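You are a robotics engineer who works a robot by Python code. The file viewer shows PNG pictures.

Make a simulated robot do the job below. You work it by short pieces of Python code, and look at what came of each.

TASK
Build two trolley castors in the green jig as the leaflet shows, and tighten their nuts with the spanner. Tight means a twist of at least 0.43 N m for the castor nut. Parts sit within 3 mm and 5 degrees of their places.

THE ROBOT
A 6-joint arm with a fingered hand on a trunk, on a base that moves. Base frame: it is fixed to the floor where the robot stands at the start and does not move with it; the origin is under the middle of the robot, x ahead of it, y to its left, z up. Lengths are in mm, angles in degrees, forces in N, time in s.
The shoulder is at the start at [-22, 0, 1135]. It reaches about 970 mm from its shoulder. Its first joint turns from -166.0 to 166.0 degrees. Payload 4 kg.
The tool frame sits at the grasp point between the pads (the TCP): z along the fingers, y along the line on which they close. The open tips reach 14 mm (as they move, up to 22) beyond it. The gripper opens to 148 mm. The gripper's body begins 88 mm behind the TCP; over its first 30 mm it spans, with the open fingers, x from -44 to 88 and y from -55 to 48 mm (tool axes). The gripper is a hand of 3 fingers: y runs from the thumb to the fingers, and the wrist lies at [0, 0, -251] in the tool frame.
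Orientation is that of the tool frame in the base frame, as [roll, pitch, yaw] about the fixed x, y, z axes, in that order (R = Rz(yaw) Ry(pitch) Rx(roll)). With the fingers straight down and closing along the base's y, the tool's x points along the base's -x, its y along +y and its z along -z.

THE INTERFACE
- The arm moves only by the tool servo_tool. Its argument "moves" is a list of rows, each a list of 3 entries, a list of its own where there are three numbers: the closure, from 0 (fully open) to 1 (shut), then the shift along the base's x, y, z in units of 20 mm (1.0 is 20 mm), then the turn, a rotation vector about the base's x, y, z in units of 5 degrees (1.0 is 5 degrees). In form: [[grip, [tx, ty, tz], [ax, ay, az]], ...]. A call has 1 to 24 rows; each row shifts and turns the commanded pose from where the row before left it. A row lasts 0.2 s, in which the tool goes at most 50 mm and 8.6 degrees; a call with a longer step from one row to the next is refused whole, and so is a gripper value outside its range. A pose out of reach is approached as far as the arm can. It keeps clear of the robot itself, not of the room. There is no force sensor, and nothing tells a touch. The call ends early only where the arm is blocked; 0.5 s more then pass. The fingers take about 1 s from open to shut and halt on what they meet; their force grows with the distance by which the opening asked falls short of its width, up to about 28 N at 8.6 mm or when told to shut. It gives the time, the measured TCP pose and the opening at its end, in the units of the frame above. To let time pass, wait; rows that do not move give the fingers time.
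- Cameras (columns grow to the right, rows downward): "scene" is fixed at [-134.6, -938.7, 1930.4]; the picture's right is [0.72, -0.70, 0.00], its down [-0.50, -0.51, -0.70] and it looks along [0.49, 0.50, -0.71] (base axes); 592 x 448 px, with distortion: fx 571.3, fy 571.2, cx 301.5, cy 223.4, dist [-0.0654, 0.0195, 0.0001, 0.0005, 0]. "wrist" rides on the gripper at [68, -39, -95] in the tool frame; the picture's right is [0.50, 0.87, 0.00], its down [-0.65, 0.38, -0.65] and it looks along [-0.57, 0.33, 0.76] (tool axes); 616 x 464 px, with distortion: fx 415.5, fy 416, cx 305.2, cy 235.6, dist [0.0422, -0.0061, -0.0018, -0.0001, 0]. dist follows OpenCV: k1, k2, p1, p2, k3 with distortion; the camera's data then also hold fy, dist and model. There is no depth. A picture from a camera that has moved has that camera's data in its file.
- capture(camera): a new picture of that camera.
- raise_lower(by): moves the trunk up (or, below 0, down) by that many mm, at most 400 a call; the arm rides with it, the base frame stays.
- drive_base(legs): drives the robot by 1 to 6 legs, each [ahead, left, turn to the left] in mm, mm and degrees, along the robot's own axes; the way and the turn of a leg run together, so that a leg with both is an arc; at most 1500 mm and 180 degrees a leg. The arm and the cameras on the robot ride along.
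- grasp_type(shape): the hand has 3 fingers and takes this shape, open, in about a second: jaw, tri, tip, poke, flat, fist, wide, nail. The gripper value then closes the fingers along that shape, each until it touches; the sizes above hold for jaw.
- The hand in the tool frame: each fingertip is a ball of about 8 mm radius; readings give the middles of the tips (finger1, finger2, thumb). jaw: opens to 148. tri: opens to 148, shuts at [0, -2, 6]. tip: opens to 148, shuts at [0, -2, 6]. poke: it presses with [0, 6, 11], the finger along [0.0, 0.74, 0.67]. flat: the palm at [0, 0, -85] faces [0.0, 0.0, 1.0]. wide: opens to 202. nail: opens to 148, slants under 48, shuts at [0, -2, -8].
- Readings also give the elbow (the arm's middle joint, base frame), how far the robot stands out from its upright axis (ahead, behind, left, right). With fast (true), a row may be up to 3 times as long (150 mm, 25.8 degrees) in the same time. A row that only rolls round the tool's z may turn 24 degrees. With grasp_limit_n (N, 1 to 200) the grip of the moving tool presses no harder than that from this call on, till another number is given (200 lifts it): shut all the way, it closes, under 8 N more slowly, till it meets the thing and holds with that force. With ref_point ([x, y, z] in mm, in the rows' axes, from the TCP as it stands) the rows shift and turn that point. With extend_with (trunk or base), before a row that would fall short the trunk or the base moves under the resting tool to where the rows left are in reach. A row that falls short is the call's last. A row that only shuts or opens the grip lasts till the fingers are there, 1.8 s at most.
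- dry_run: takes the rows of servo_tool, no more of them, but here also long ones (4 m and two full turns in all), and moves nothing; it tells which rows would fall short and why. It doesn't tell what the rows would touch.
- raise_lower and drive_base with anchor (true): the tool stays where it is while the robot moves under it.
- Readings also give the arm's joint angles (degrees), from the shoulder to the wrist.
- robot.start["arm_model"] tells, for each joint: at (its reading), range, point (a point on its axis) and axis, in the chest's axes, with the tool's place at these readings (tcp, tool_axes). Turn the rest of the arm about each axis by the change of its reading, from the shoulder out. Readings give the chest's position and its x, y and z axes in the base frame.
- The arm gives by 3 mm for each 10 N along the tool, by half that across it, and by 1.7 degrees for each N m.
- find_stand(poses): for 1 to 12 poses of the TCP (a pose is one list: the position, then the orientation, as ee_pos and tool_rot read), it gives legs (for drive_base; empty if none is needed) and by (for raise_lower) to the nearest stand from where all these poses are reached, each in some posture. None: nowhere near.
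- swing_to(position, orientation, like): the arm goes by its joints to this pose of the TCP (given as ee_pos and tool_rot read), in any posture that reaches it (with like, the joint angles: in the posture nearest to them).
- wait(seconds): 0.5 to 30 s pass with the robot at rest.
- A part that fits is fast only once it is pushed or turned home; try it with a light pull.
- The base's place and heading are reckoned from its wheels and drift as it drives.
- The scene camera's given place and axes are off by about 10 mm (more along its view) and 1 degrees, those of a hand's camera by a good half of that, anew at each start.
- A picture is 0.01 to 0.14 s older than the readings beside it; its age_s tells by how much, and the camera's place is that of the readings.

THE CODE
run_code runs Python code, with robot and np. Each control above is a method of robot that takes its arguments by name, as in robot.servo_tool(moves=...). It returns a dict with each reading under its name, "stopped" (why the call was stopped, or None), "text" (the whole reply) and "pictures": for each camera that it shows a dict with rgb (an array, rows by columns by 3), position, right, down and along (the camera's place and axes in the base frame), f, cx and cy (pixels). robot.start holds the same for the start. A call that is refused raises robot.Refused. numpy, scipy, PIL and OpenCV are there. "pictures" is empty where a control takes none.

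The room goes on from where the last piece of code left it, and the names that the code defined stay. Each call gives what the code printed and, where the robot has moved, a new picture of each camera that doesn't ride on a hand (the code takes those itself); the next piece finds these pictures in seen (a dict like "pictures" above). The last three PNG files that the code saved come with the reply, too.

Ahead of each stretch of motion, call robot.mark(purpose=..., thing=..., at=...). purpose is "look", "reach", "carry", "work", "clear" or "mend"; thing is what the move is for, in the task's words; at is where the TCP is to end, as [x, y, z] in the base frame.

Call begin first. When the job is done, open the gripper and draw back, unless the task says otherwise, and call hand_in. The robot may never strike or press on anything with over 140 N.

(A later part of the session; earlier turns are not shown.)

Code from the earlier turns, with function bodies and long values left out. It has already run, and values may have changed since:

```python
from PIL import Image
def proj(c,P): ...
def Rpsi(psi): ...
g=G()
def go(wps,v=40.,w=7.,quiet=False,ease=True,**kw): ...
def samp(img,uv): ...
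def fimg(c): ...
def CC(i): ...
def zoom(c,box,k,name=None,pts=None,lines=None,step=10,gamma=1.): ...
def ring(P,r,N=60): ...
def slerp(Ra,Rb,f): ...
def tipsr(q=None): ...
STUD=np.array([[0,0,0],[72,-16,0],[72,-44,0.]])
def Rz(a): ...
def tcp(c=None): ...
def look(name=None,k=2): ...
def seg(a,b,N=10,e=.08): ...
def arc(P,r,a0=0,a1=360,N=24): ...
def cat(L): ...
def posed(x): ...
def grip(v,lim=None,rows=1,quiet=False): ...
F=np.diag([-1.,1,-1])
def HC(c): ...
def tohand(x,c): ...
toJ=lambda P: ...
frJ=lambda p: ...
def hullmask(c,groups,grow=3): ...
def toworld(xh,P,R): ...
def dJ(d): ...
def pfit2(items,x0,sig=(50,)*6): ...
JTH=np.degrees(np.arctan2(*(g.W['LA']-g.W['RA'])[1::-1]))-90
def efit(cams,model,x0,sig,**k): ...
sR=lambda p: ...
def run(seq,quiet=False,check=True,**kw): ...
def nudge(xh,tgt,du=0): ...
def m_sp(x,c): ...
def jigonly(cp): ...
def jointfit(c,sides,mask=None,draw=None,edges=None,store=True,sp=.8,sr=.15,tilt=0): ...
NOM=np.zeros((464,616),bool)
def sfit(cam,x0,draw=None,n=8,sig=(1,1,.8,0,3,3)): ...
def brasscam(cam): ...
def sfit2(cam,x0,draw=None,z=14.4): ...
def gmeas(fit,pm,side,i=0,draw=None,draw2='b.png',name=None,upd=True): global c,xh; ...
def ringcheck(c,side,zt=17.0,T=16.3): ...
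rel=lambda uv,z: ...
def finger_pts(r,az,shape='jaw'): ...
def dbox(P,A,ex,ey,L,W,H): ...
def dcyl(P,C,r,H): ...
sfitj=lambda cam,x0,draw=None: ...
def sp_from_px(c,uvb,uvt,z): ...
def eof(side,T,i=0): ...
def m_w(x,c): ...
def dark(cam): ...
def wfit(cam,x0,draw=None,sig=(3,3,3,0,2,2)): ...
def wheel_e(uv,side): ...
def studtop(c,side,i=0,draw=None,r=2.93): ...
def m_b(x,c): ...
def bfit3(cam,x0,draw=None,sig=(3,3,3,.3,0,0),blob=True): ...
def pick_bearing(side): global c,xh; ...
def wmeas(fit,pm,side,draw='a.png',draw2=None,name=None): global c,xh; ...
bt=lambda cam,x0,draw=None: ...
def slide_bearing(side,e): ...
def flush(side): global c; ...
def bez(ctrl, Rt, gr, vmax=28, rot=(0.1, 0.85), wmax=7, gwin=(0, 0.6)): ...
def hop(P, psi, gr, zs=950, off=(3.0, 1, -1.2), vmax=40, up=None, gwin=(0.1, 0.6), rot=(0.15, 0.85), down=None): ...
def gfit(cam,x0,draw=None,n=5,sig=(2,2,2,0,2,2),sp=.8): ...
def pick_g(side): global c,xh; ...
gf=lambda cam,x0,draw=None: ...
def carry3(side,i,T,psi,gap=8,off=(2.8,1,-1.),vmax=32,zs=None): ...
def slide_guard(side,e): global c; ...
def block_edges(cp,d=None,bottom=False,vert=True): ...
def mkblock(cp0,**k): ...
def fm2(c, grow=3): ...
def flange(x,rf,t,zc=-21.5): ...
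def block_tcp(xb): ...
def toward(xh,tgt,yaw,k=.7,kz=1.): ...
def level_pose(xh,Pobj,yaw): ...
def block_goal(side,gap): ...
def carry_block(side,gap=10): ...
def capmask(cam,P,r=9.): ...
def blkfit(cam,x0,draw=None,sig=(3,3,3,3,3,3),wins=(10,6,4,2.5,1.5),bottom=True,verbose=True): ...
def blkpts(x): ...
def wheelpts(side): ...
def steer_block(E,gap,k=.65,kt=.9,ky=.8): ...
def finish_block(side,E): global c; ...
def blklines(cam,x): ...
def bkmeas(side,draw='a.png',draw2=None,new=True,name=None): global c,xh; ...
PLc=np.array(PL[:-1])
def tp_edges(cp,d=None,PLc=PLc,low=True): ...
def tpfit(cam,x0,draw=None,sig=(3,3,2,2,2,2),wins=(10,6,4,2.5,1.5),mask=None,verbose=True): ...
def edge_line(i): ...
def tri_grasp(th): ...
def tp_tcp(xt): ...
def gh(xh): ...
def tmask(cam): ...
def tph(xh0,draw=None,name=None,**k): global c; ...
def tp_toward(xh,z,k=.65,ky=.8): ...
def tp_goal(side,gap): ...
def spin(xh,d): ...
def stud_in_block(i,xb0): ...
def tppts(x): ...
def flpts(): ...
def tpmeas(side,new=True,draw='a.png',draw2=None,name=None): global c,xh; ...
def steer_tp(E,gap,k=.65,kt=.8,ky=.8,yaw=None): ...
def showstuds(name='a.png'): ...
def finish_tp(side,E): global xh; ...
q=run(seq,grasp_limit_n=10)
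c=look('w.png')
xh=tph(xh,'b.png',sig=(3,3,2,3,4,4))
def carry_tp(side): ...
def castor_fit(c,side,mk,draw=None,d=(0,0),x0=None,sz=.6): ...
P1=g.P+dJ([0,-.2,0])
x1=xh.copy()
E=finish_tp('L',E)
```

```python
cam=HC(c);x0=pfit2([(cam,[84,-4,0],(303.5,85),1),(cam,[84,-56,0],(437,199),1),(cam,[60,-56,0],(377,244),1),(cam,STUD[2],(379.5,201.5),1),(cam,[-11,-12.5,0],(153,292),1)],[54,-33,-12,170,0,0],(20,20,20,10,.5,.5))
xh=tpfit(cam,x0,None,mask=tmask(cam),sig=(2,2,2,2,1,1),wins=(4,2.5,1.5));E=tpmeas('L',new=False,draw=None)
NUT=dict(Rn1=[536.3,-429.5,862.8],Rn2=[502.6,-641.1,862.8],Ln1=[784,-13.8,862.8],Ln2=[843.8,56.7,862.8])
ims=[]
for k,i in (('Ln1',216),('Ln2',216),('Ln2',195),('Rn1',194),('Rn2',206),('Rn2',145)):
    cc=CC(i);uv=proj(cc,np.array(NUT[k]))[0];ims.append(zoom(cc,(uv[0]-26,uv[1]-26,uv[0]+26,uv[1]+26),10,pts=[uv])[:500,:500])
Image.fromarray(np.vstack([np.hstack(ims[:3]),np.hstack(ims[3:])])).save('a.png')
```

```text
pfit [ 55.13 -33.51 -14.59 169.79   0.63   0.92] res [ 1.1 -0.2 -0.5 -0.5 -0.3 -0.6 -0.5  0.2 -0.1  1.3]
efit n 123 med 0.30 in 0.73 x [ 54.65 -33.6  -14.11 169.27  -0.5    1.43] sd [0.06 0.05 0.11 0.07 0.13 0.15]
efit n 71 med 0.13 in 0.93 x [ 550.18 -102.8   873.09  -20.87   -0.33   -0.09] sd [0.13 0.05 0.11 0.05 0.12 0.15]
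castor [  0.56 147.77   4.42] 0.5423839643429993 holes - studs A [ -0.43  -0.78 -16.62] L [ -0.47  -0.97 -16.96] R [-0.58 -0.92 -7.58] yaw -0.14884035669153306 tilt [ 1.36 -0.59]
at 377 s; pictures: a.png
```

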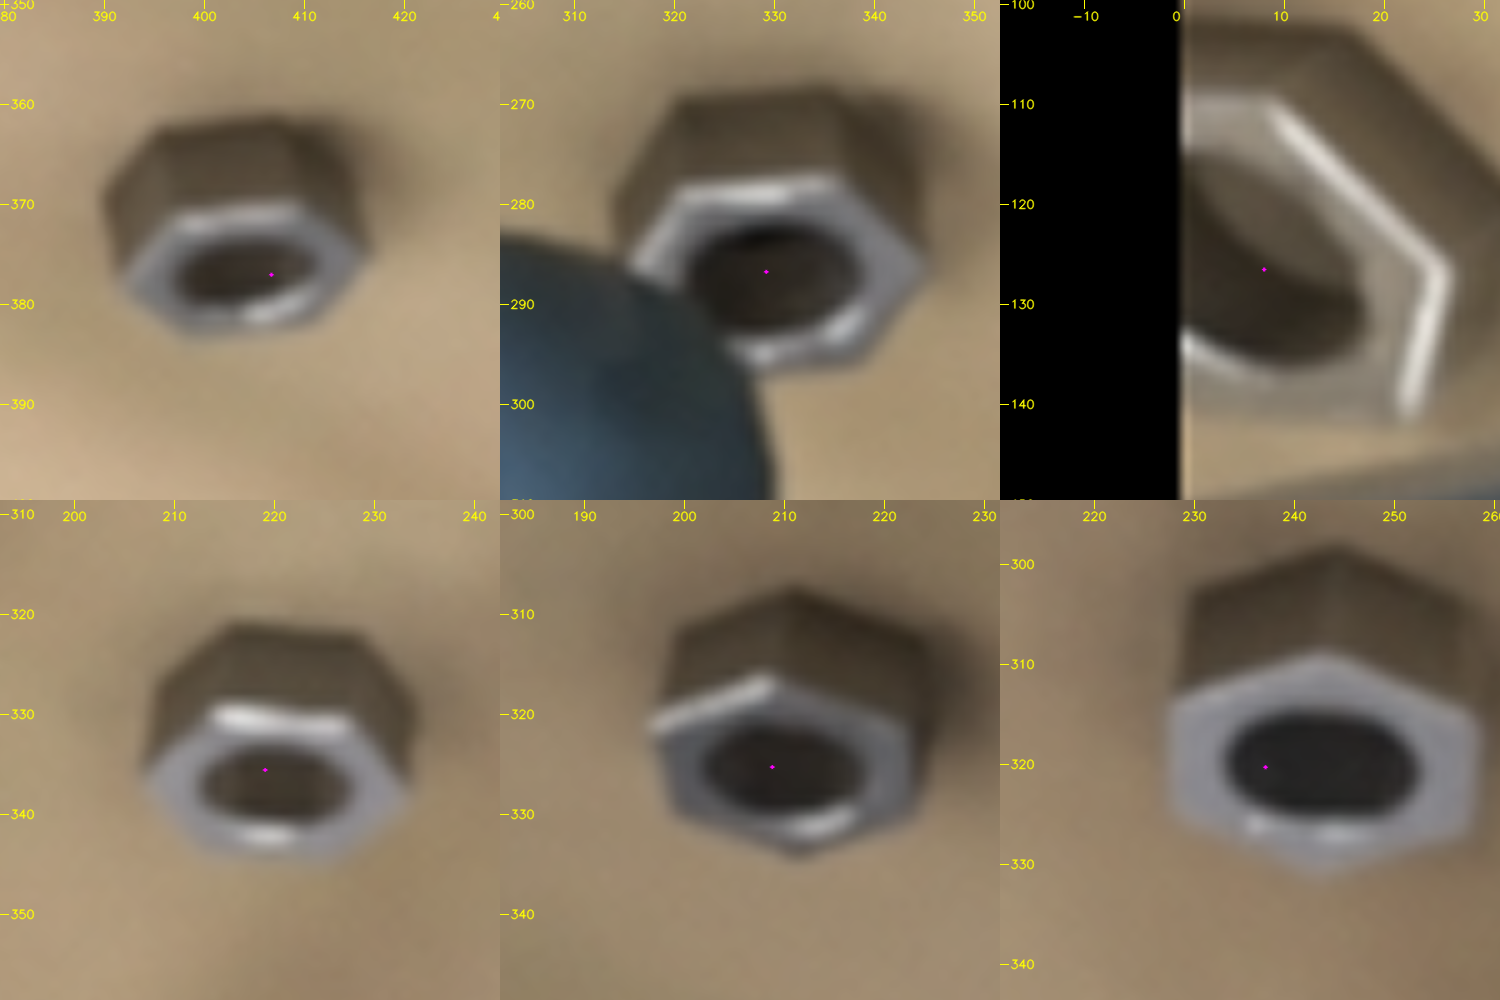

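```python
ND=dict(a=6.5,r=4.2,T=6.5)
def nut_edges(cp,d=None,hole=True,low=True):
    d=d or ND;Rc=d['a']/np.cos(np.pi/6);V=[np.array([Rc*np.cos(np.radians(60*k-30)),Rc*np.sin(np.radians(60*k-30)),0]) for k in range(7)];Tz=np.array([0,0,d['T']])
    vis=[(cp[:2]@[np.cos(np.radians(60*k)),np.sin(np.radians(60*k))]-d['a'])>0 for k in range(6)]
    Lz=[arc([0,0,0],d['r'],N=18)] if hole else []
    for k in range(6):
        Lz.append(seg(V[k],V[k+1],5,.15))
        if low and vis[k]: Lz.append(seg(V[k]-Tz,V[k+1]-Tz,5,.15))
        if low and vis[k]!=vis[k-1]: Lz.append(seg(V[k],V[k]-Tz,4,.2))
    return cat(Lz)
def nutfit1(cam,x0,sig=(2,2,1,10,0,0),wins=(5,3,2,1.5),mask=None,draw=None,verbose=True,**k):
    P,R=posed(x0);p,T=nut_edges(R.T@(cam['position']-P),**k)
    def m(x,c_):
        P,R=posed(x);return c_,P+p@R.T,T@R.T
    return efit([cam],m,x0,sig,wins=wins,masks=[NOM if mask is None else mask],draw=draw,verbose=verbose,thr=2.)
def nutscore(cam,x,mask=None,**k):
    P,R=posed(x);p,T=nut_edges(R.T@(cam['position']-P),**k);p=P+p@R.T;uv=proj(cam,p);tv=proj(cam,p+.05*T@R.T)-uv;tv/=np.linalg.norm(tv,axis=1)[:,None];nv=np.c_[-tv[:,1],tv[:,0]]
    d=np.sqrt(np.minimum(np.linalg.norm(samp(fimg(cam),uv+.9*nv)-samp(fimg(cam),uv-.9*nv),axis=1),60))
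    if mask is not None: ij=uv.round().astype(int).clip(0,[615,463]);d=np.where(mask[ij[:,1],ij[:,0]],2.,d)
    return d.mean()
def nutfind(cam,x0,rad=3,step=.5,yaws=range(0,60,8),zs=(0,),mask=None,draw=None,sig=(1,1,.7,8,0,0),**k):
    C=[];gr=np.arange(-rad,rad+.01,step)
    for ya in yaws:
        for dz in zs:
            x1=np.array(x0,float)+[0,0,dz,ya,0,0];P,R=posed(x1);p,T=nut_edges(R.T@(cam['position']-P),**k);p=P+p@R.T;uv=proj(cam,p);tv=proj(cam,p+.05*T@R.T)-uv;tv/=np.linalg.norm(tv,axis=1)[:,None];nv=np.c_[-tv[:,1],tv[:,0]]
            ju=proj(cam,p+[1,0,0])-uv;jv=proj(cam,p+[0,1,0])-uv;D=np.array([(a,b) for a in gr for b in gr]);U=uv[None]+D[:,0,None,None]*ju[None]+D[:,1,None,None]*jv[None]
            d=np.sqrt(np.minimum(np.linalg.norm(samp(fimg(cam),U+1.2*nv)-samp(fimg(cam),U-1.2*nv),axis=2),60))
            if mask is not None: ij=U.round().astype(int).clip(0,[615,463]);d=np.where(mask[ij[...,1],ij[...,0]],2.,d)
            s=d.mean(1);j=s.argmax();C.append((s[j],x1+[*D[j],0,0,0,0]))
    C.sort(key=lambda t:-t[0]);R_=[]
    for s,x in C[:3]:
        x=nutfit1(cam,x,sig,(3,2,1.5),mask,verbose=False,**k);R_.append((nutscore(cam,x,mask,**k),x))
    s,x=max(R_,key=lambda t:t[0]);g.ns=s
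    return nutfit1(cam,x,sig,(2,1.5),mask,draw,**k)
XN={}
for k,i in (('Ln1',216),('Ln1',217),('Ln2',216),('Rn1',194),('Rn2',206),('Rn2',145)):
    cc=CC(i);XN[k]=x=nutfind(cc,np.r_[NUT[k],0,0,0],rad=4,sig=(1,1,.05,8,0,0),draw='a.png');print(k,i,g.ns)
P,R=posed(x);cp0=R.T@(cc['position']-P)
def m(x,c_):
    P,R=posed(x[:6]);p,T=nut_edges(cp0,dict(a=x[6],r=x[7],T=x[8]));return c_,P+p@R.T,T@R.T
efit([cc],m,np.r_[x,6.5,4.2,6.5],[1,1,.02,5,0,0,.5,.5,1],wins=(2,1.5),masks=[NOM],draw='b.png')
```

```text
efit n 69 med 0.33 in 0.78 x [783.69 -12.27 862.79  32.93   0.     0.  ] sd [0.11 0.09 0.05 2.04 0.   0.  ]
Ln1 216 7.115995
efit n 69 med 0.29 in 0.77 x [784.14 -13.69 862.79  30.29   0.     0.  ] sd [0.12 0.09 0.05 2.15 0.   0.  ]
Ln1 217 7.223142
efit n 62 med 0.31 in 0.73 x [843.16  56.1  862.79  23.68   0.     0.  ] sd [0.08 0.06 0.05 1.62 0.   0.  ]
Ln2 216 6.3878217
efit n 71 med 0.27 in 0.85 x [ 536.95 -431.3   862.8    29.09    0.      0.  ] sd [0.05 0.11 0.05 1.7  0.   0.  ]
Rn1 194 6.8984423
efit n 67 med 0.20 in 0.78 x [ 502.24 -641.99  862.79  -12.77    0.      0.  ] sd [0.1  0.04 0.05 1.16 0.   0.  ]
Rn2 206 6.713714
efit n 70 med 0.17 in 0.80 x [ 504.96 -641.74  862.8    45.36    0.      0.  ] sd [0.04 0.08 0.05 0.79 0.   0.  ]
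Rn2 145 6.6647387
efit n 70 med 0.15 in 0.96 x [ 505.06 -641.46  862.8    43.99    0.      0.      6.61    4.05    6.04] sd [0.04 0.07 0.02 0.81 0.   0.   0.04 0.05 0.1 ]
at 377 s; pictures: a.png, b.png
```

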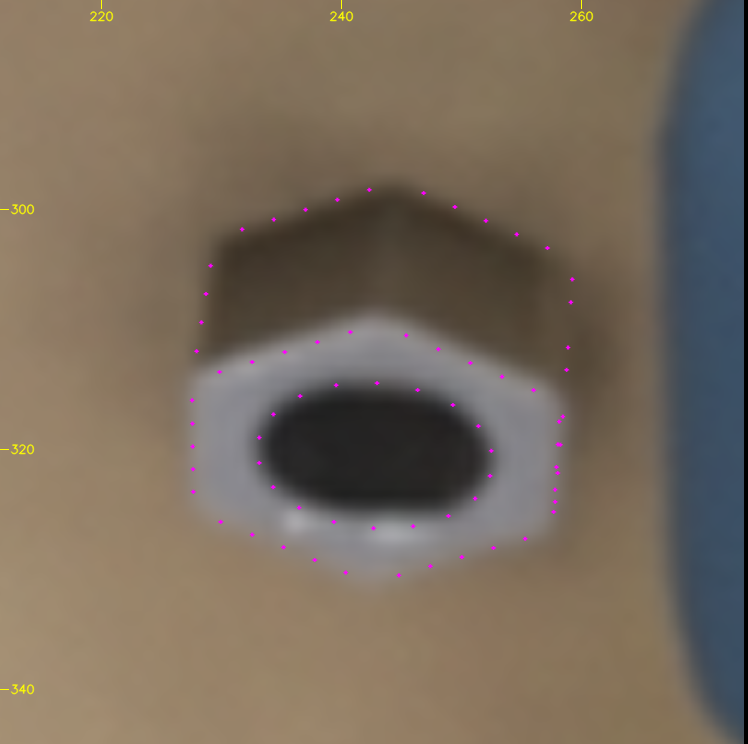

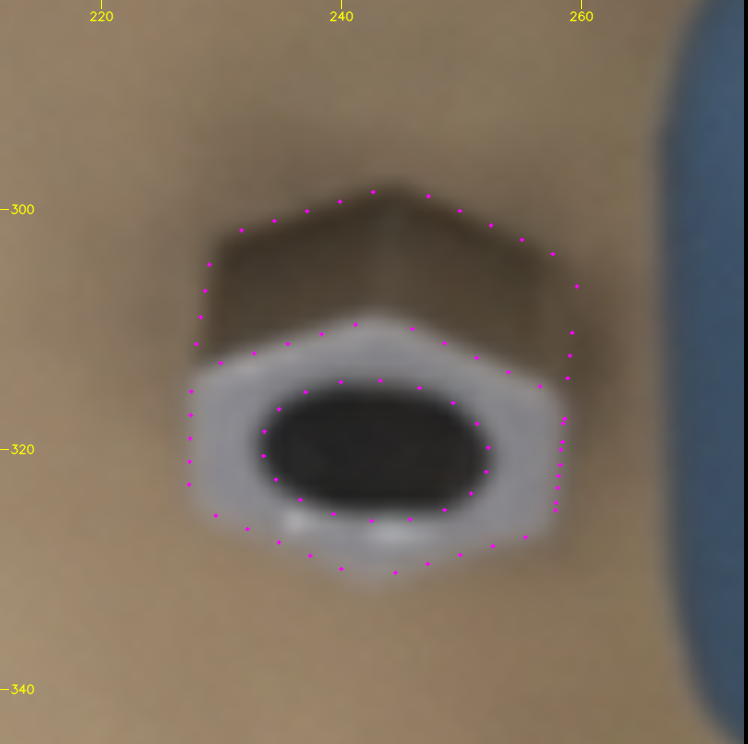

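```python
ND=dict(a=6.55,r=4.05,T=6.3)
XN=dict(Ln1=np.array([784,-13,862.8,31,0,0]),Ln2=np.array([843.3,56.3,862.8,24,0,0]),Rn1=np.array([536.6,-430.5,862.8,29,0,0]),Rn2=np.array([503.5,-641.7,862.8,45,0,0]))
def wid(w): return 1-w/148
robot.mark(purpose='reach',thing='nut (left castor, rear stud)',at=[784.,-13.,859.5])
seq=hop(XN['Ln1'][:3]+[0,0,58],-59,g.grip,zs=958,up=22,off=(2,1,-2),down=10)
for p,R_,gr in seq[::2]: print(toJ(p+g.off).round(0),end=' ')
run(seq)
q=robot.grasp_type(shape='nail');g.last=q;g.grip=0.;print(q['fingertips'],q["joints allow a turn about the tool's z of"])
c=look();xh=nutfind(HC(c),tohand(XN['Ln1'],c)*[1,1,1,0,1,1],rad=4,sig=(1,1,.3,8,0,0),draw='a.png');xn=toworld(xh,*tcp());print(xn)
```

```text
[ 61. 128.  65.] [ 61. 128.  71.] [ 61. 128.  80.] [ 65. 133.  89.] [ 73. 146.  91.] [ 84. 162.  92.] [ 96. 180.  92.] [109. 200.  92.] [122. 220.  92.] [134. 239.  92.] [147. 258.  90.] [159. 277.  88.] [170. 293.  85.] [178. 306.  80.] [184. 314.  72.] [185. 317.  63.] [185. 317.  56.] [185. 317.  52.] t 384.7 pos [780.1, -12.6, 921.9] psi -59.4 err [-1.9  1.4 -0.9] [ 0.12  0.19 -0.4 ] w 65.8 stop None q [-29.4, 36.7, 0.0, 90.8, -4.7, 46.6, -19.5]
Traceback (most recent call last):
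  File "code240", line 8, in <module>
    q=robot.grasp_type(shape='nail');g.last=q;g.grip=0.;print(q['fingertips'],q["joints allow a turn about the tool's z of"])
                                                                              ~^^^^^^^^^^^^^^^^^^^^^^^^^^^^^^^^^^^^^^^^^^^^^
KeyError: "joints allow a turn about the tool's z of"
at 386 s; pictures: scene
```

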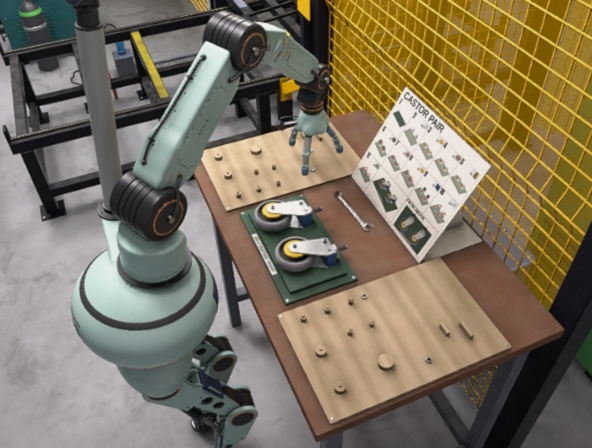

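```python
print(q['text'])
c=look();xh=nutfind(HC(c),tohand(XN['Ln1'],c)*[1,1,1,0,1,1],rad=4,sig=(1,1,.3,8,0,0));xn=toworld(xh,*tcp());print(xn)
def m60(a): return (a+30)%60-30
def nut_toward(xh,z,k=.65,ky=1.):
    d=(xh[:3]-[0,0,z])*[k,k,1];return g.P+(g.R@F)@d,Rz(m60(xh[3]-30)*ky)@g.R
Pn,Rn=nut_toward(xh,-14,k=.8);P0=g.P.copy();R1=g.R.copy()
run([(P0+(Pn-P0)*f,slerp(R1,Rn,f),wid(26)*gf_) for f,gf_ in ((.05,.25),(.17,.5),(.35,.75),(.57,1),(.8,1),(.95,1),(1,1))],grasp_limit_n=10)
c=look('w.png');xh=nutfind(HC(c),[0,0,-14,0,0,0],rad=4,yaws=(22,30,38),zs=(-2,0,2),sig=(1,1,1,8,0,0),draw='a.png');print(toworld(xh,*tcp()))
```

```text
time: 385.6
ee_pos: [780.2, -12.5, 922.0]
tool_rot: [-179.9, -0.2, 120.6]
width: 138.4
shape: nail
fingertips: [[69.2, 40.1, 5.8], [-71.5, 41.4, 4.9], [-0.1, -80.7, 6.2]]
joint angles: [-29.4, 36.7, 0.0, 90.8, -4.7, 46.6, -19.5]
elbow: [510.5, -64.0, 1381.6]
trunk travel left (down, up): [-284.0, 33.0]
robot x, y, heading: [243.9, -94.3, -21.5]
stands out: [558.0, 271.0, 359.0, 260.0]
chest position: [200.2, -77.3, 1138.6]
chest axes: [[0.9248, -0.3603, -0.1222], [0.363, 0.9318, 0.0], [0.1139, -0.0444, 0.9925]]
pic 225 tcp [782.06 -13.83 921.63] off [ 0.06  0.17 -1.17] rot [ 0.04  0.21 -0.31] tips [79.98 82.62 80.7 ] [5.8 4.9 6.2]
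efit n 70 med 0.21 in 0.84 x [  1.05   1.69 -58.34  29.99   0.16  -0.14] sd [0.1  0.07 0.26 0.75 0.   0.  ]
[783.84 -13.83 863.28 -29.32   0.    -0.  ]
t 387.5 pos [781.0, -13.9, 875.9] psi -59.4 err [-2.59  0.12 -2.56] [ 0.12  0.19 -0.39] w 44.9 stop None q [-29.0, 41.3, 0.0, 90.9, -5.1, 41.9, -19.3]
pic 226 tcp [783.5  -14.32 876.95] off [-0.09 -0.3  -1.51] rot [ 0.04  0.19 -0.3 ] tips [22.98 23.43 32.1 ] [-7.2 -8.3 -6.8]
efit n 68 med 0.25 in 0.72 x [ -0.22   1.66 -13.04  29.74   0.     0.  ] sd [0.19 0.12 0.36 0.64 0.   0.  ]
[784.78 -13.28 863.91 -29.56   0.04   0.19]
at 388 s; pictures: scene, w.png, a.png
```

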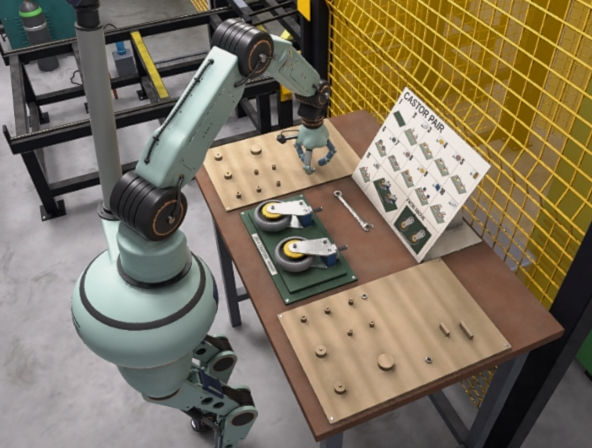

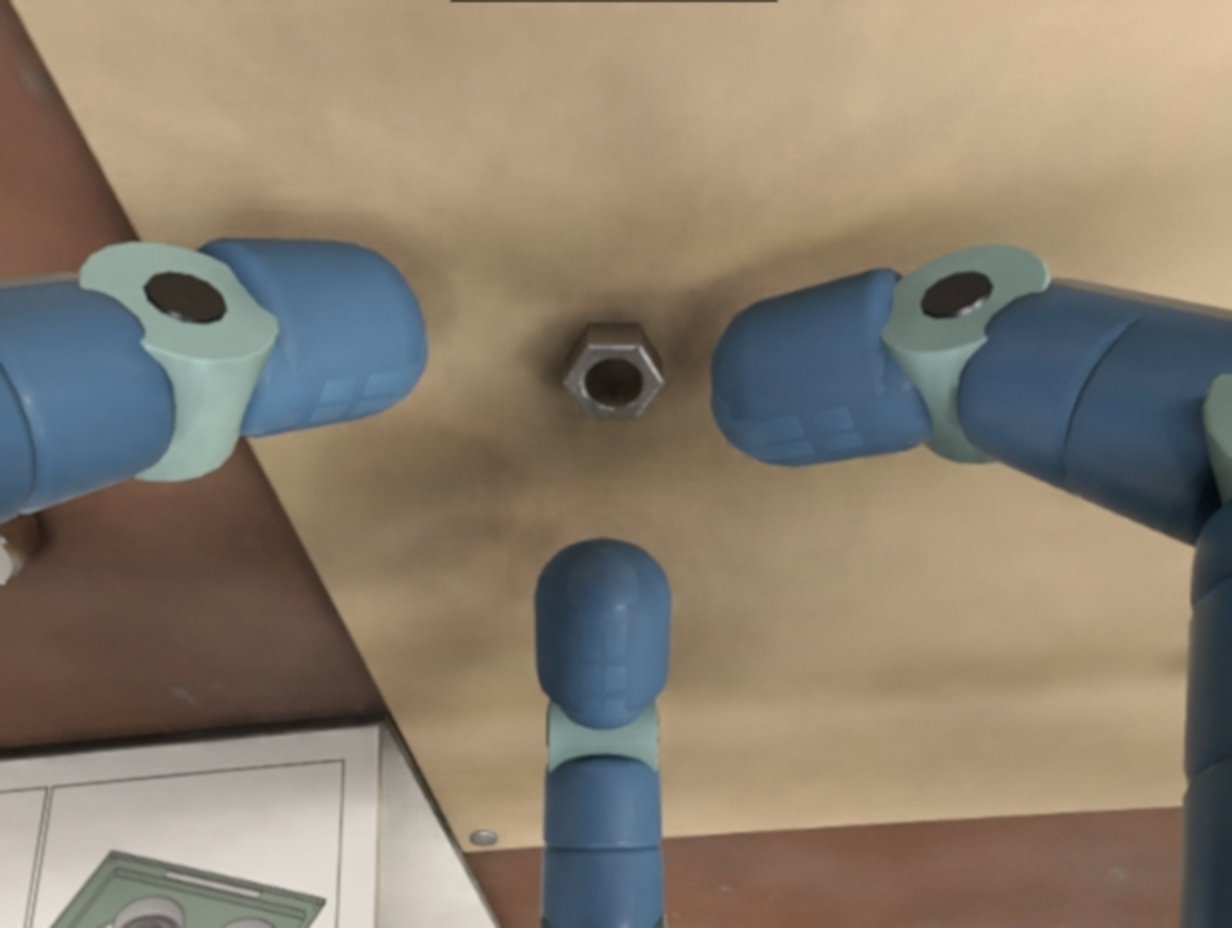

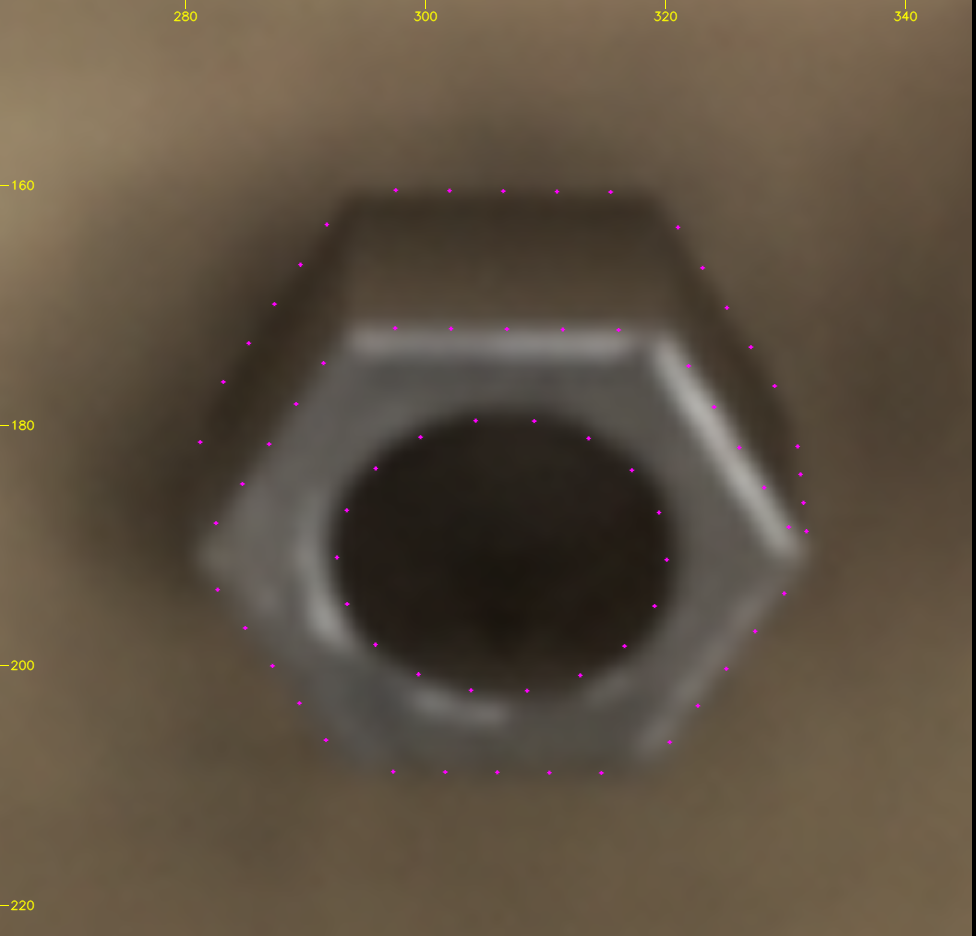

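```python
ND=dict(a=6.5,r=4.25,T=6.5)
xh=nutfit1(HC(c),np.r_[xh[:3]+[-.5,-.3,-.7],xh[3:]],sig=(1,1,.7,8,0,0),wins=(3,2,1.5))
Pn,Rn=nut_toward(xh,3.8,k=.6,ky=0)
go([(Pn+[0,0,8],Rn,g.grip),(Pn,Rn,g.grip)],v=6)
def nmask(cam):
    r=tipsr()[0];return capmask(cam,finger_pts(r[2],-90,'nail'),8.5)|capmask(cam,finger_pts(r[1],150,'nail'),8.5)
c=look('w.png');xh=nutfind(HC(c),[0,0,3.5,0,0,0],rad=3,yaws=(22,30,38),zs=(-1,0,1),sig=(1,1,1,8,0,0),mask=nmask(HC(c)),draw='a.png');print(toworld(xh,*tcp()))
```

```text
efit n 68 med 0.20 in 0.87 x [ -0.16   1.73 -13.25  29.66   0.     0.  ] sd [0.16 0.1  0.3  0.71 0.   0.  ]
t 389.2 pos [783.4, -13.7, 859.7] psi -59.4 err [-1.04 -0.3  -1.71] [ 0.12  0.19 -0.39] w 25.9 stop None q [-28.9, 43.2, 0.0, 90.5, -5.2, 40.4, -19.2]
pic 227 tcp [784.96 -13.16 858.99] off [ 0.52  0.25 -2.42] rot [-0.02  0.11 -0.42] tips [20.21 21.59 21.3 ] [-8.8 -7.2 -7.8]
efit n 69 med 0.14 in 0.93 x [-1.26  0.26  4.21 29.58  0.    0.  ] sd [0.15 0.09 0.21 0.62 0.   0.  ]
[784.55 -11.93 863.19 -29.85  -0.02   0.11]
at 389 s; pictures: scene, w.png, a.png
```

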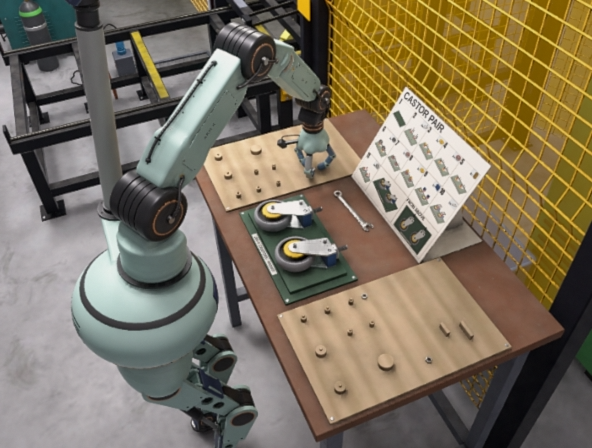

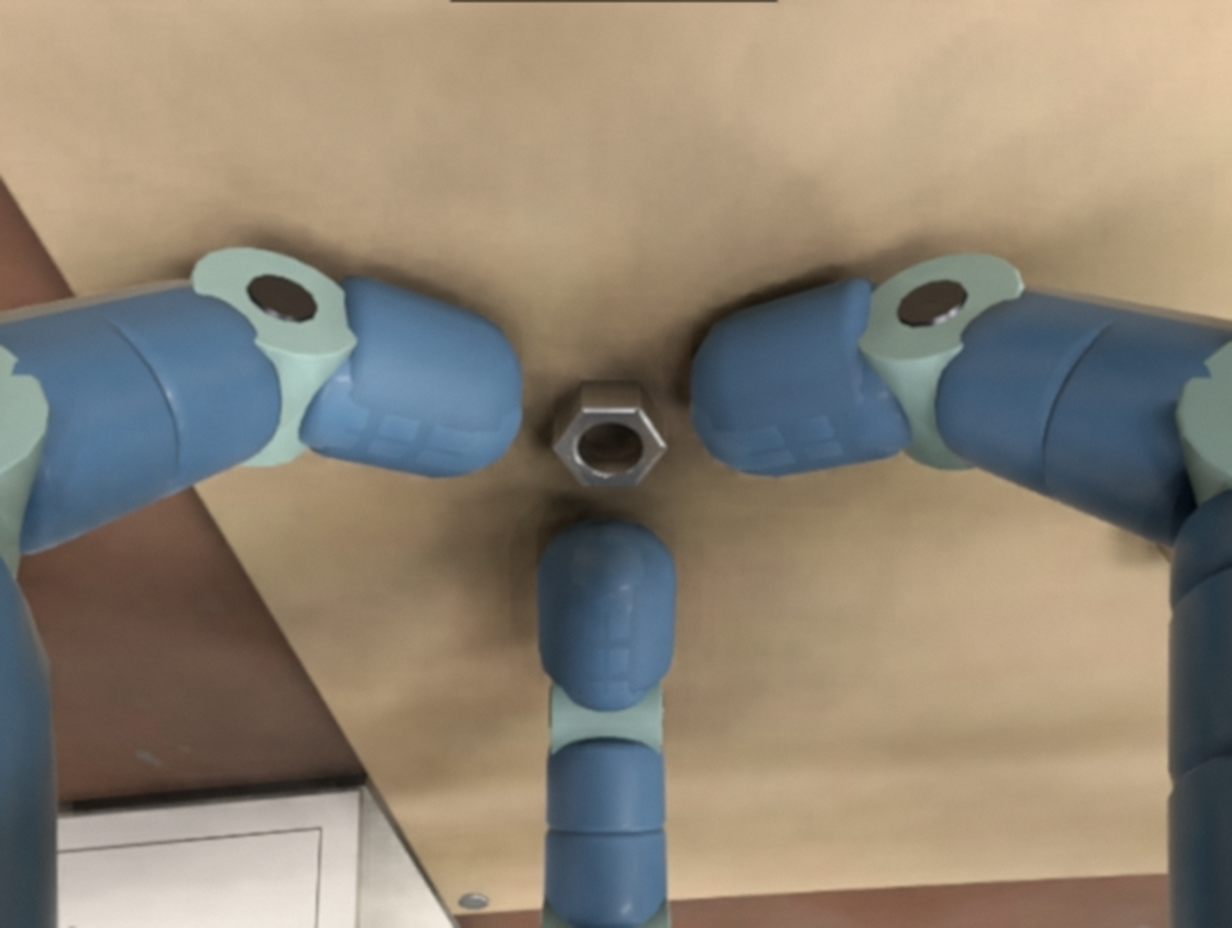

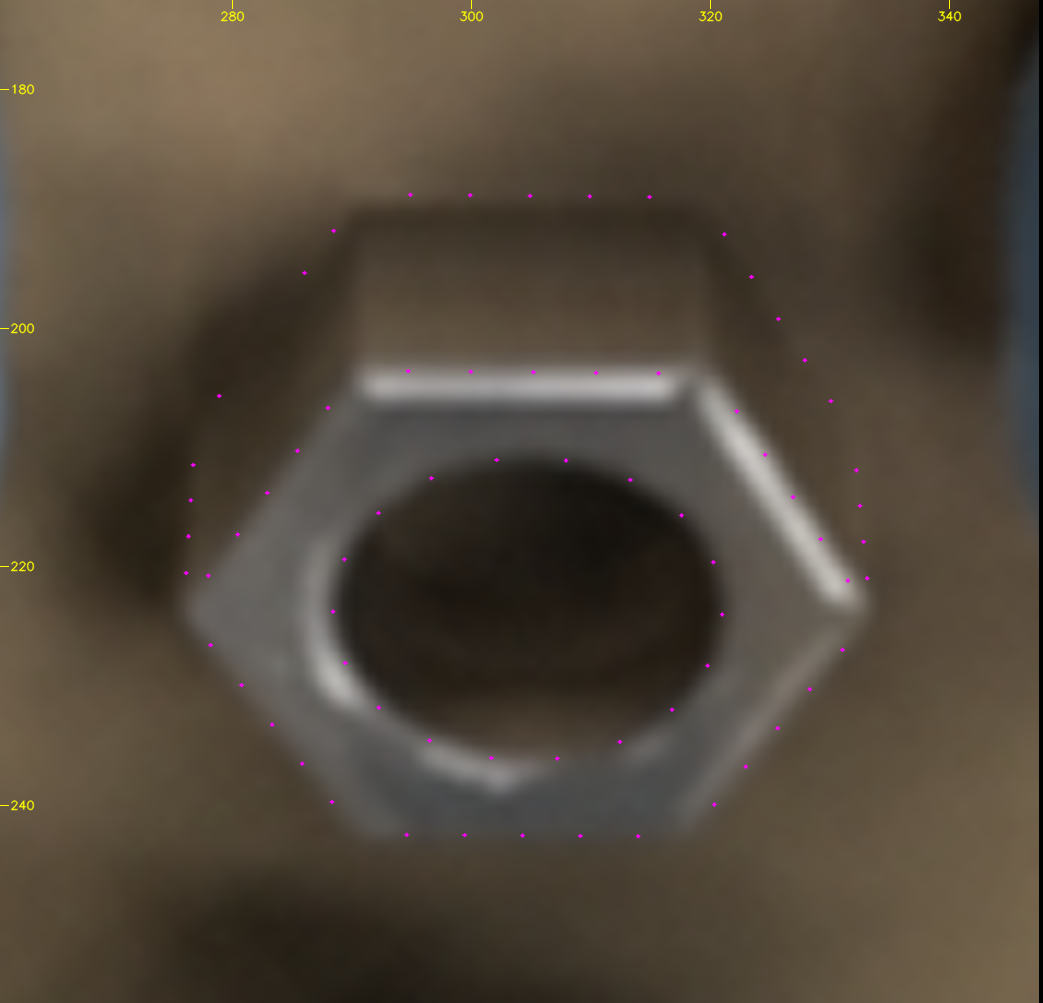

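```python
def nh(x0,draw=None,name=None,tilt=4,**k):
    global c
    c=look(name);cam=HC(c);return nutfind(cam,np.r_[x0[:3],0,x0[4:]],rad=2.5,yaws=(x0[3]-8,x0[3],x0[3]+8),zs=(0,),sig=(.7,.7,1,8,tilt,tilt),mask=nmask(cam),draw=draw)
grip(1.,5)
xh=nh(np.r_[0,0,3.5,30,0,0],'a.png');print(g.last['width'])
assert 11<tipsr()[0].mean()<15
robot.mark(purpose='carry',thing='nut (left castor, rear stud)',at=[float(v) for v in frJ([72,134,70])])
go([(g.P+[0,0,20],g.R,g.grip)],v=8)
xh=nh(xh,'b.png');print(g.last['width'],g.last['fingertips'])
```

```text
t 390.5 pos [783.5, -13.2, 860.9] psi -59.4 err [-0.94  0.2  -0.51] [ 0.03  0.14 -0.39] w 9.2 stop None q [-28.9, 43.1, 0.0, 90.5, -5.2, 40.5, -19.2]
pic 228 tcp [785.01 -13.42 860.9 ] off [ 0.57 -0.02 -0.51] rot [ 0.04  0.15 -0.4 ] tips [12.69 11.27 12.11] [-9.5 -9.1 -8.9]
efit n 18 med 0.15 in 0.78 x [-0.63 -0.06  3.39 30.93  4.82  0.16] sd [0.33 0.23 0.46 2.86 2.35 1.6 ]
9.2
t 391.8 pos [783.7, -12.8, 879.2] psi -59.4 err [-0.74  0.6  -2.21] [ 0.12  0.19 -0.39] w 8.4 stop None q [-29.2, 41.3, 0.0, 90.4, -5.1, 42.4, -19.2]
pic 229 tcp [785.35 -12.59 878.85] off [ 0.91  0.82 -2.56] rot [ 0.03  0.11 -0.43] tips [12.94 10.06 12.11] [-8.3 -8.6 -8.9]
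efit n 16 med 0.04 in 0.94 x [-1.48 -0.46  3.35 29.83 -0.53 -1.06] sd [0.26 0.21 0.43 1.96 1.8  1.21]
8.4 [[11.3, 6.3, -8.3], [-8.9, 4.7, -8.6], [-0.5, -12.1, -8.9]]
at 392 s; pictures: scene, a.png, b.png
```

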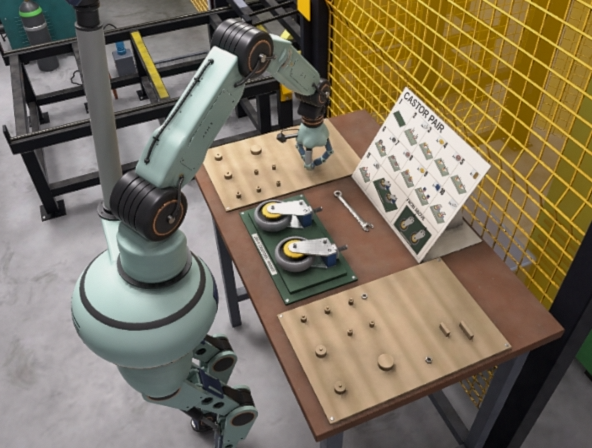

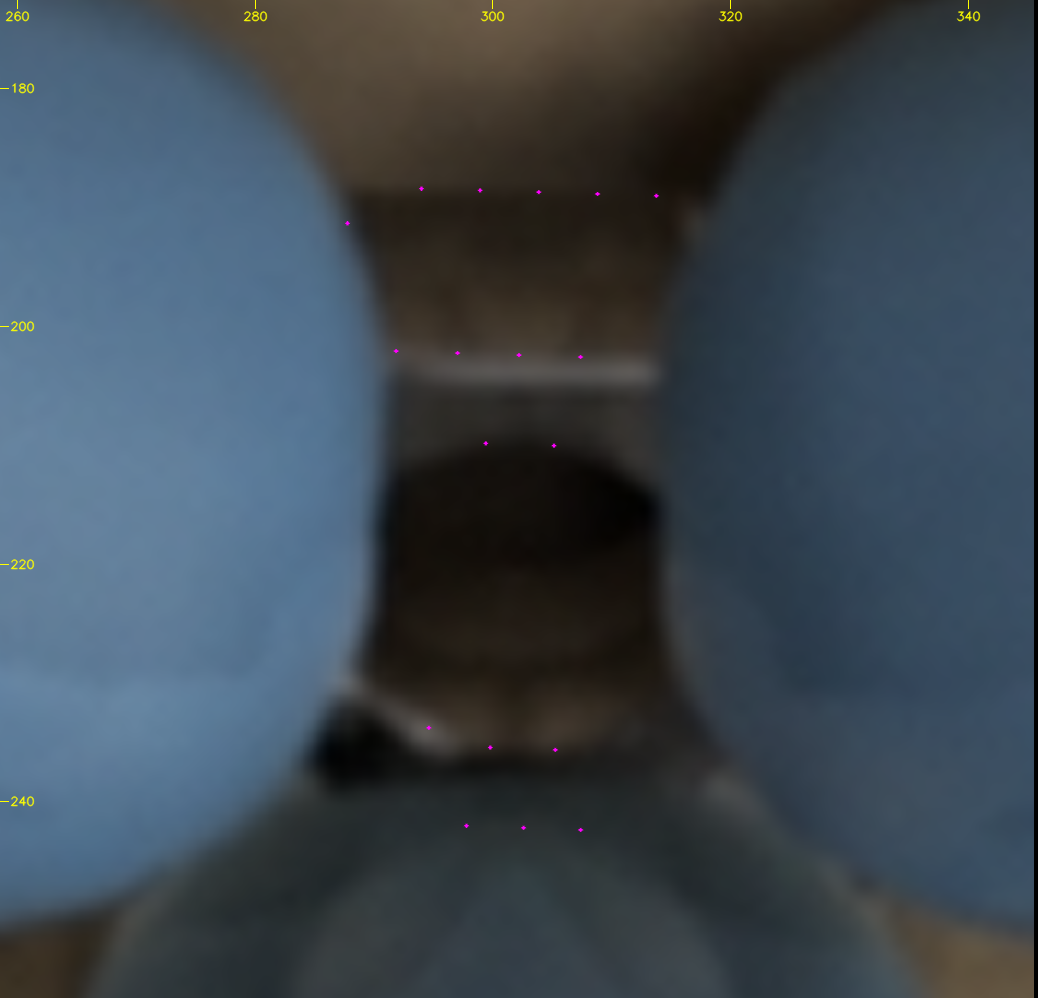

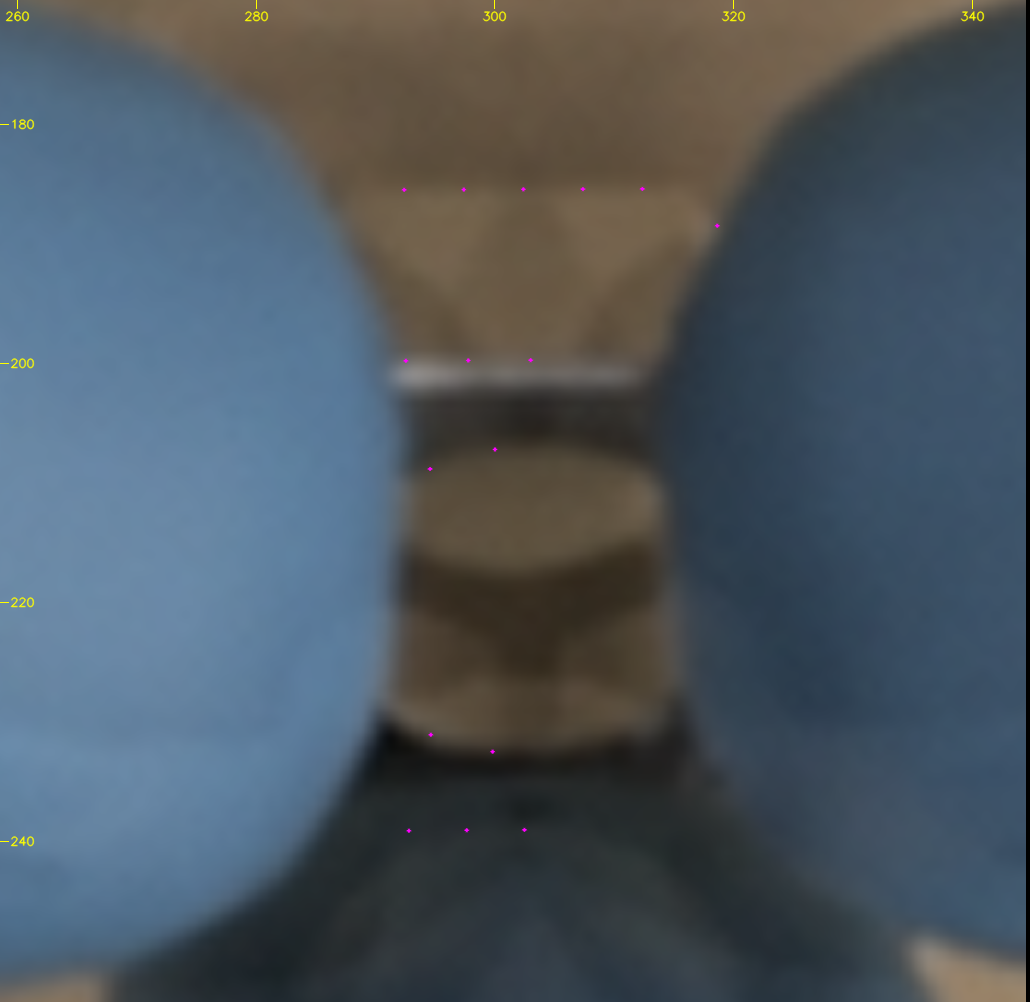

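```python
print(robot.start['arm_model'])
def stud(side,i): x=g.plates[side];P,R=posed(x);return frJ(P+R@(STUD[i]+[0,0,58.2]))
def carry_nut(side,i,psi,gap=8):
    Rt=Rpsi(psi);Pt=stud(side,i)+[0,0,gap]-Rt@F@(xh[:3]-[0,0,6.5])
    return run(hop(Pt,Rt,g.grip,zs=Pt[2]+4,off=(2.,1,-1.5),vmax=30,up=12,down=1))
carry_nut('L',1,64);print(g.last['width'],g.last['fingertips'])
xh=nh(xh,'b.png','w.png')
```

```text
{'at': [70.74, -7.64, 0.0, 128.03, 7.89, 57.51, -164.86], 'range': [[-164.0, 164.0], [-84.0, 118.0], [0.0, 0.0], [2.0, 147.0], [-164.0, 164.0], [-115.0, 115.0], [-172.0, 172.0]], 'point': [[30.0, 0.0, -167.5], [30.0, 0.0, 0.0], [25.1, 14.1, 111.3], [26.0, 11.4, 376.1], [63.8, -96.8, 353.0], [130.7, -288.2, 234.1], [139.3, -288.2, 164.6]], 'axis': [[0.0, 0.0, -1.0], [0.944, 0.3299, 0.0], [0.0, 0.0, 0.0], [0.944, 0.3299, 0.0], [0.2846, -0.8143, -0.506], [0.958, 0.2612, 0.1184], [0.1226, 0.0, -0.9925]], 'slides': [False, False, False, False, False, False, False], 'tcp': [161.5, -288.2, -14.7], 'tool_axes': [[-0.9925, -0.0001, -0.1226], [-0.0001, 1.0, -0.0001], [0.1226, 0.0, -0.9925]]}
t 398.1 pos [609.6, -140.7, 942.2] psi 63.8 err [-0.29  0.28 -1.63] [ 0.09 -0.04 -0.2 ] w 8.3 stop None q [-13.8, 15.0, 0.0, 127.0, -3.2, 31.2, -158.8]
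8.3 [[11.3, 6.3, -8.3], [-9.3, 4.9, -8.4], [0.2, -13.3, -8.1]]
pic 230 tcp [ 610.77 -139.96  940.43] off [ 0.89  1.02 -3.4 ] rot [-0.04 -0.09 -0.04] tips [12.94 10.51 13.3 ] [-8.3 -8.4 -8.1]
efit n 20 med 0.29 in 0.65 x [-1.67 -1.61  3.6  31.1   2.38 -0.41] sd [0.3  0.2  0.48 2.26 1.84 1.28]
at 398 s; pictures: scene, w.png, b.png
```

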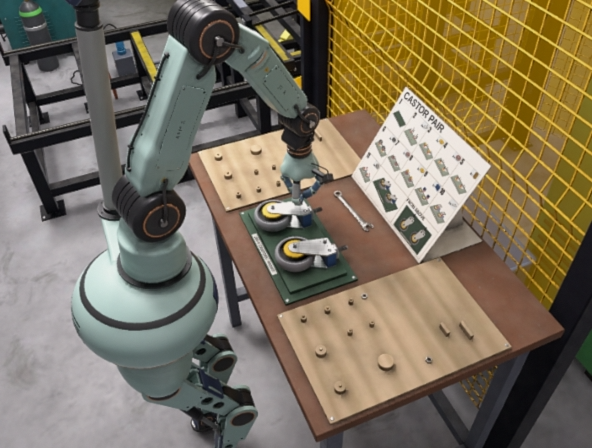

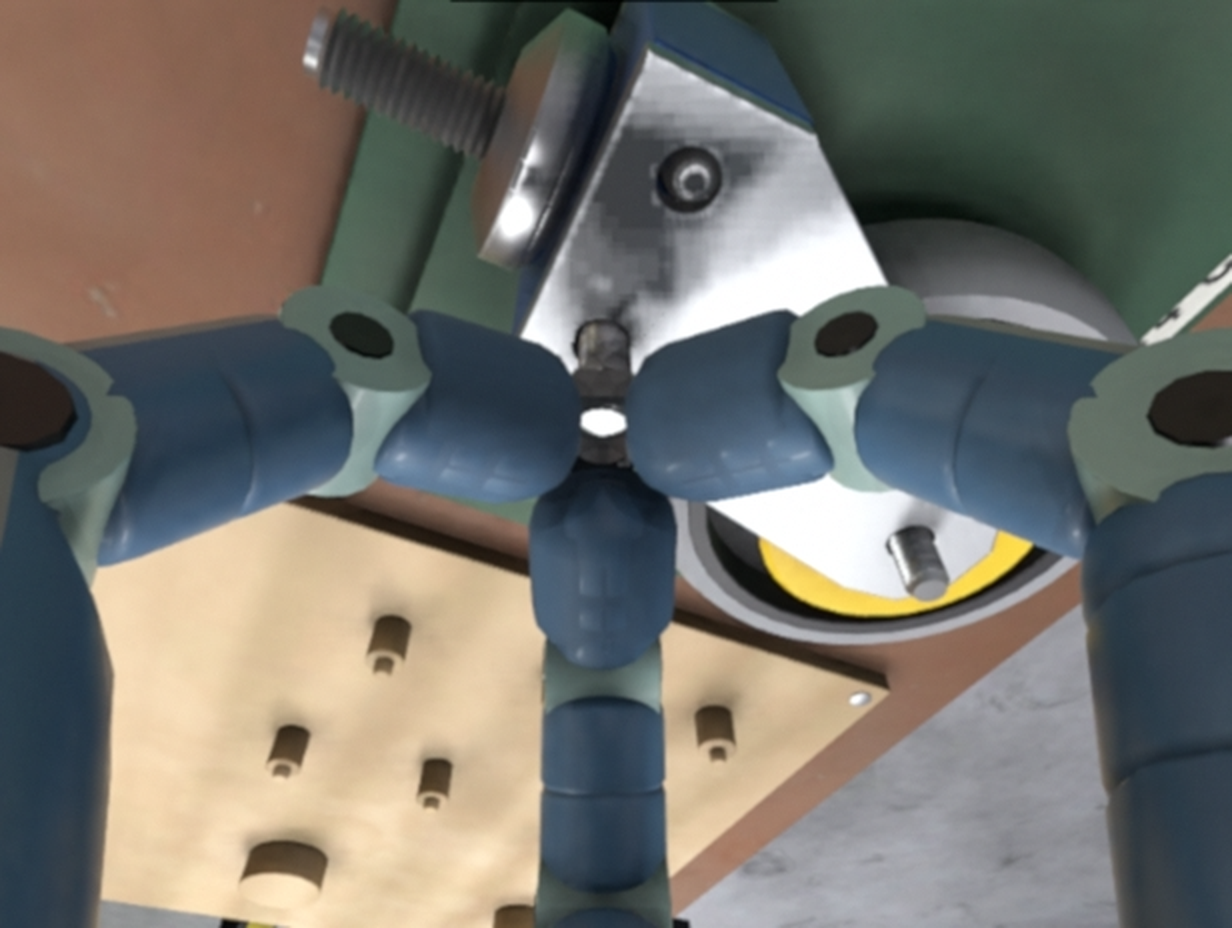

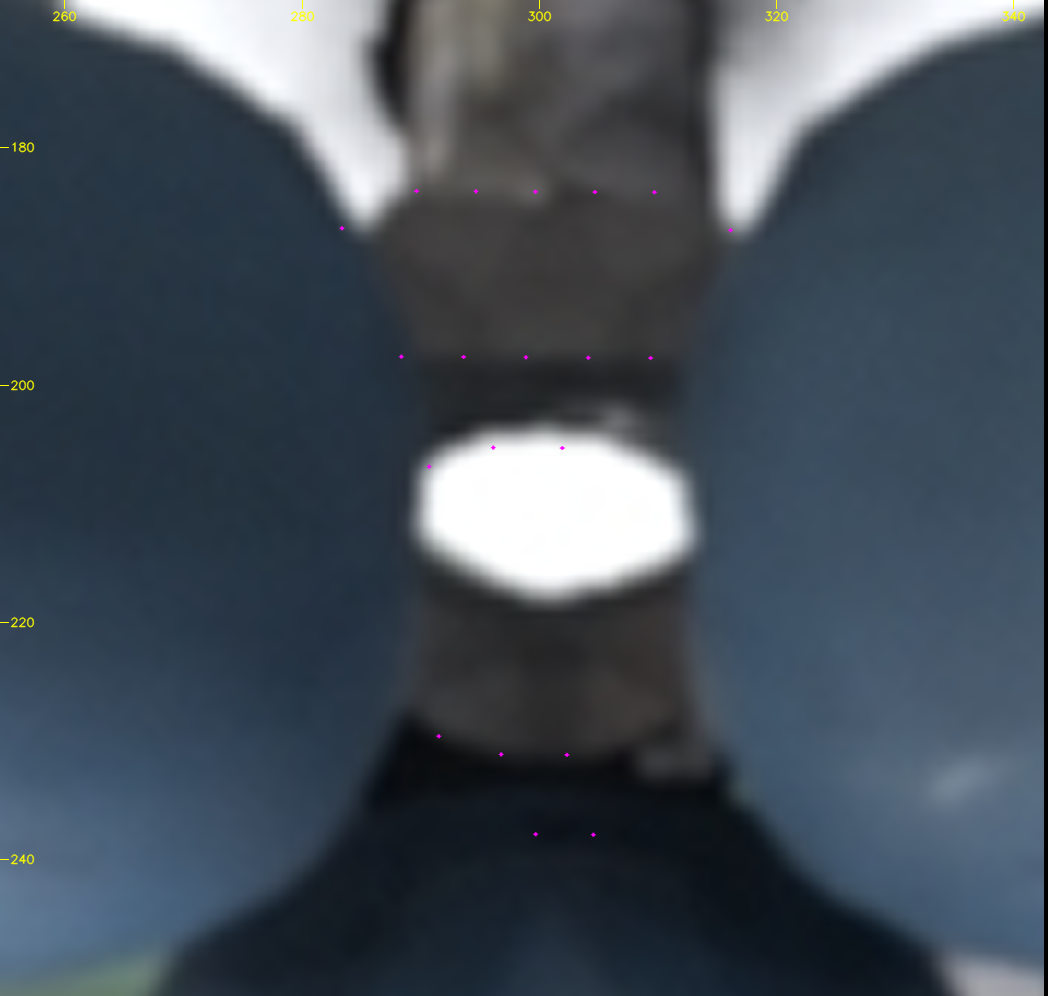

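```python
def nailmask(cam,r=None,R=9.5):
    r=tipsr()[0] if r is None else r
    m=np.zeros((464,616),bool)
    for ri,az in zip(r,(150,30,-90)):
        P=finger_pts(ri,az,'nail');m|=capmask(cam,P[:10],R)|capmask(cam,P[10:],R+2)
    return m
g.top={s:np.r_[frJ(np.array(g.plates[s][:3])+[0,0,46.7]),JTH+g.plates[s][3],0,0] for s in 'LR'}
def topfit(c,side,draw=None,extra=None,start=None):
    cam=HC(c);x0=tohand(g.top[side] if start is None else start,c);P,R=posed(x0);cp=R.T@(cam['position']-P);mk=nailmask(cam)|(NOM if extra is None else extra)
    Lz=[arc(STUD[2],4.5,N=16)];n=len(PLc)
    for i in range(n):
        a,b=np.r_[PLc[i],0],np.r_[PLc[(i+1)%n],0];L=np.linalg.norm(b-a);Lz.append(seg(a,b,max(3,int(L/3)),min(.2,2/L)))
    p,T=cat(Lz)
    def m(x,c_):
        P,R=posed(x);return c_,P+p@R.T,T@R.T
    best=None
    for d in ((0,0,0),(1.5,0,0),(-1.5,0,0),(0,1.5,0),(0,-1.5,0),(0,0,1.5),(0,0,-1.5)):
        x=efit([cam],m,x0+[*d,0,0,0],(2,2,1.5,.7,.4,.4),wins=(6,4,2.5,1.5),masks=[mk],verbose=False)
        if best is None or g.score>best[0]: best=(g.score,x)
    return efit([cam],m,best[1],(2,2,1.5,.7,.4,.4),wins=(2,1.5),masks=[mk],draw=draw)
xt=topfit(c,'L','a.png');xw=toworld(xt,*tcp());print(toJ(xw[:3]),xw[3]-JTH,xw[4:])
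cam=HC(c);P,R=posed(xt);Lh=P+R@STUD[1];print('L hole in hand',Lh)
zoom(cam,(270,145,335,245),9,'b.png',lines=[proj(cam,ring(Lh,4.5)),proj(cam,ring(Lh,3.95)),proj(cam,ring(Lh+[0,0,11.3],2.93))],gamma=.7);
```

```text
efit n 68 med 0.14 in 0.94 x [  9.01  73.14 -22.6  -84.48   0.11  -0.09] sd [0.11 0.06 0.15 0.07 0.17 0.22]
[ -1.59 150.19  49.03] 0.8908867810761194 [ 0.08 -0.04]
L hole in hand [  0.02  -0.07 -22.75]
at 398 s; pictures: a.png, b.png
```

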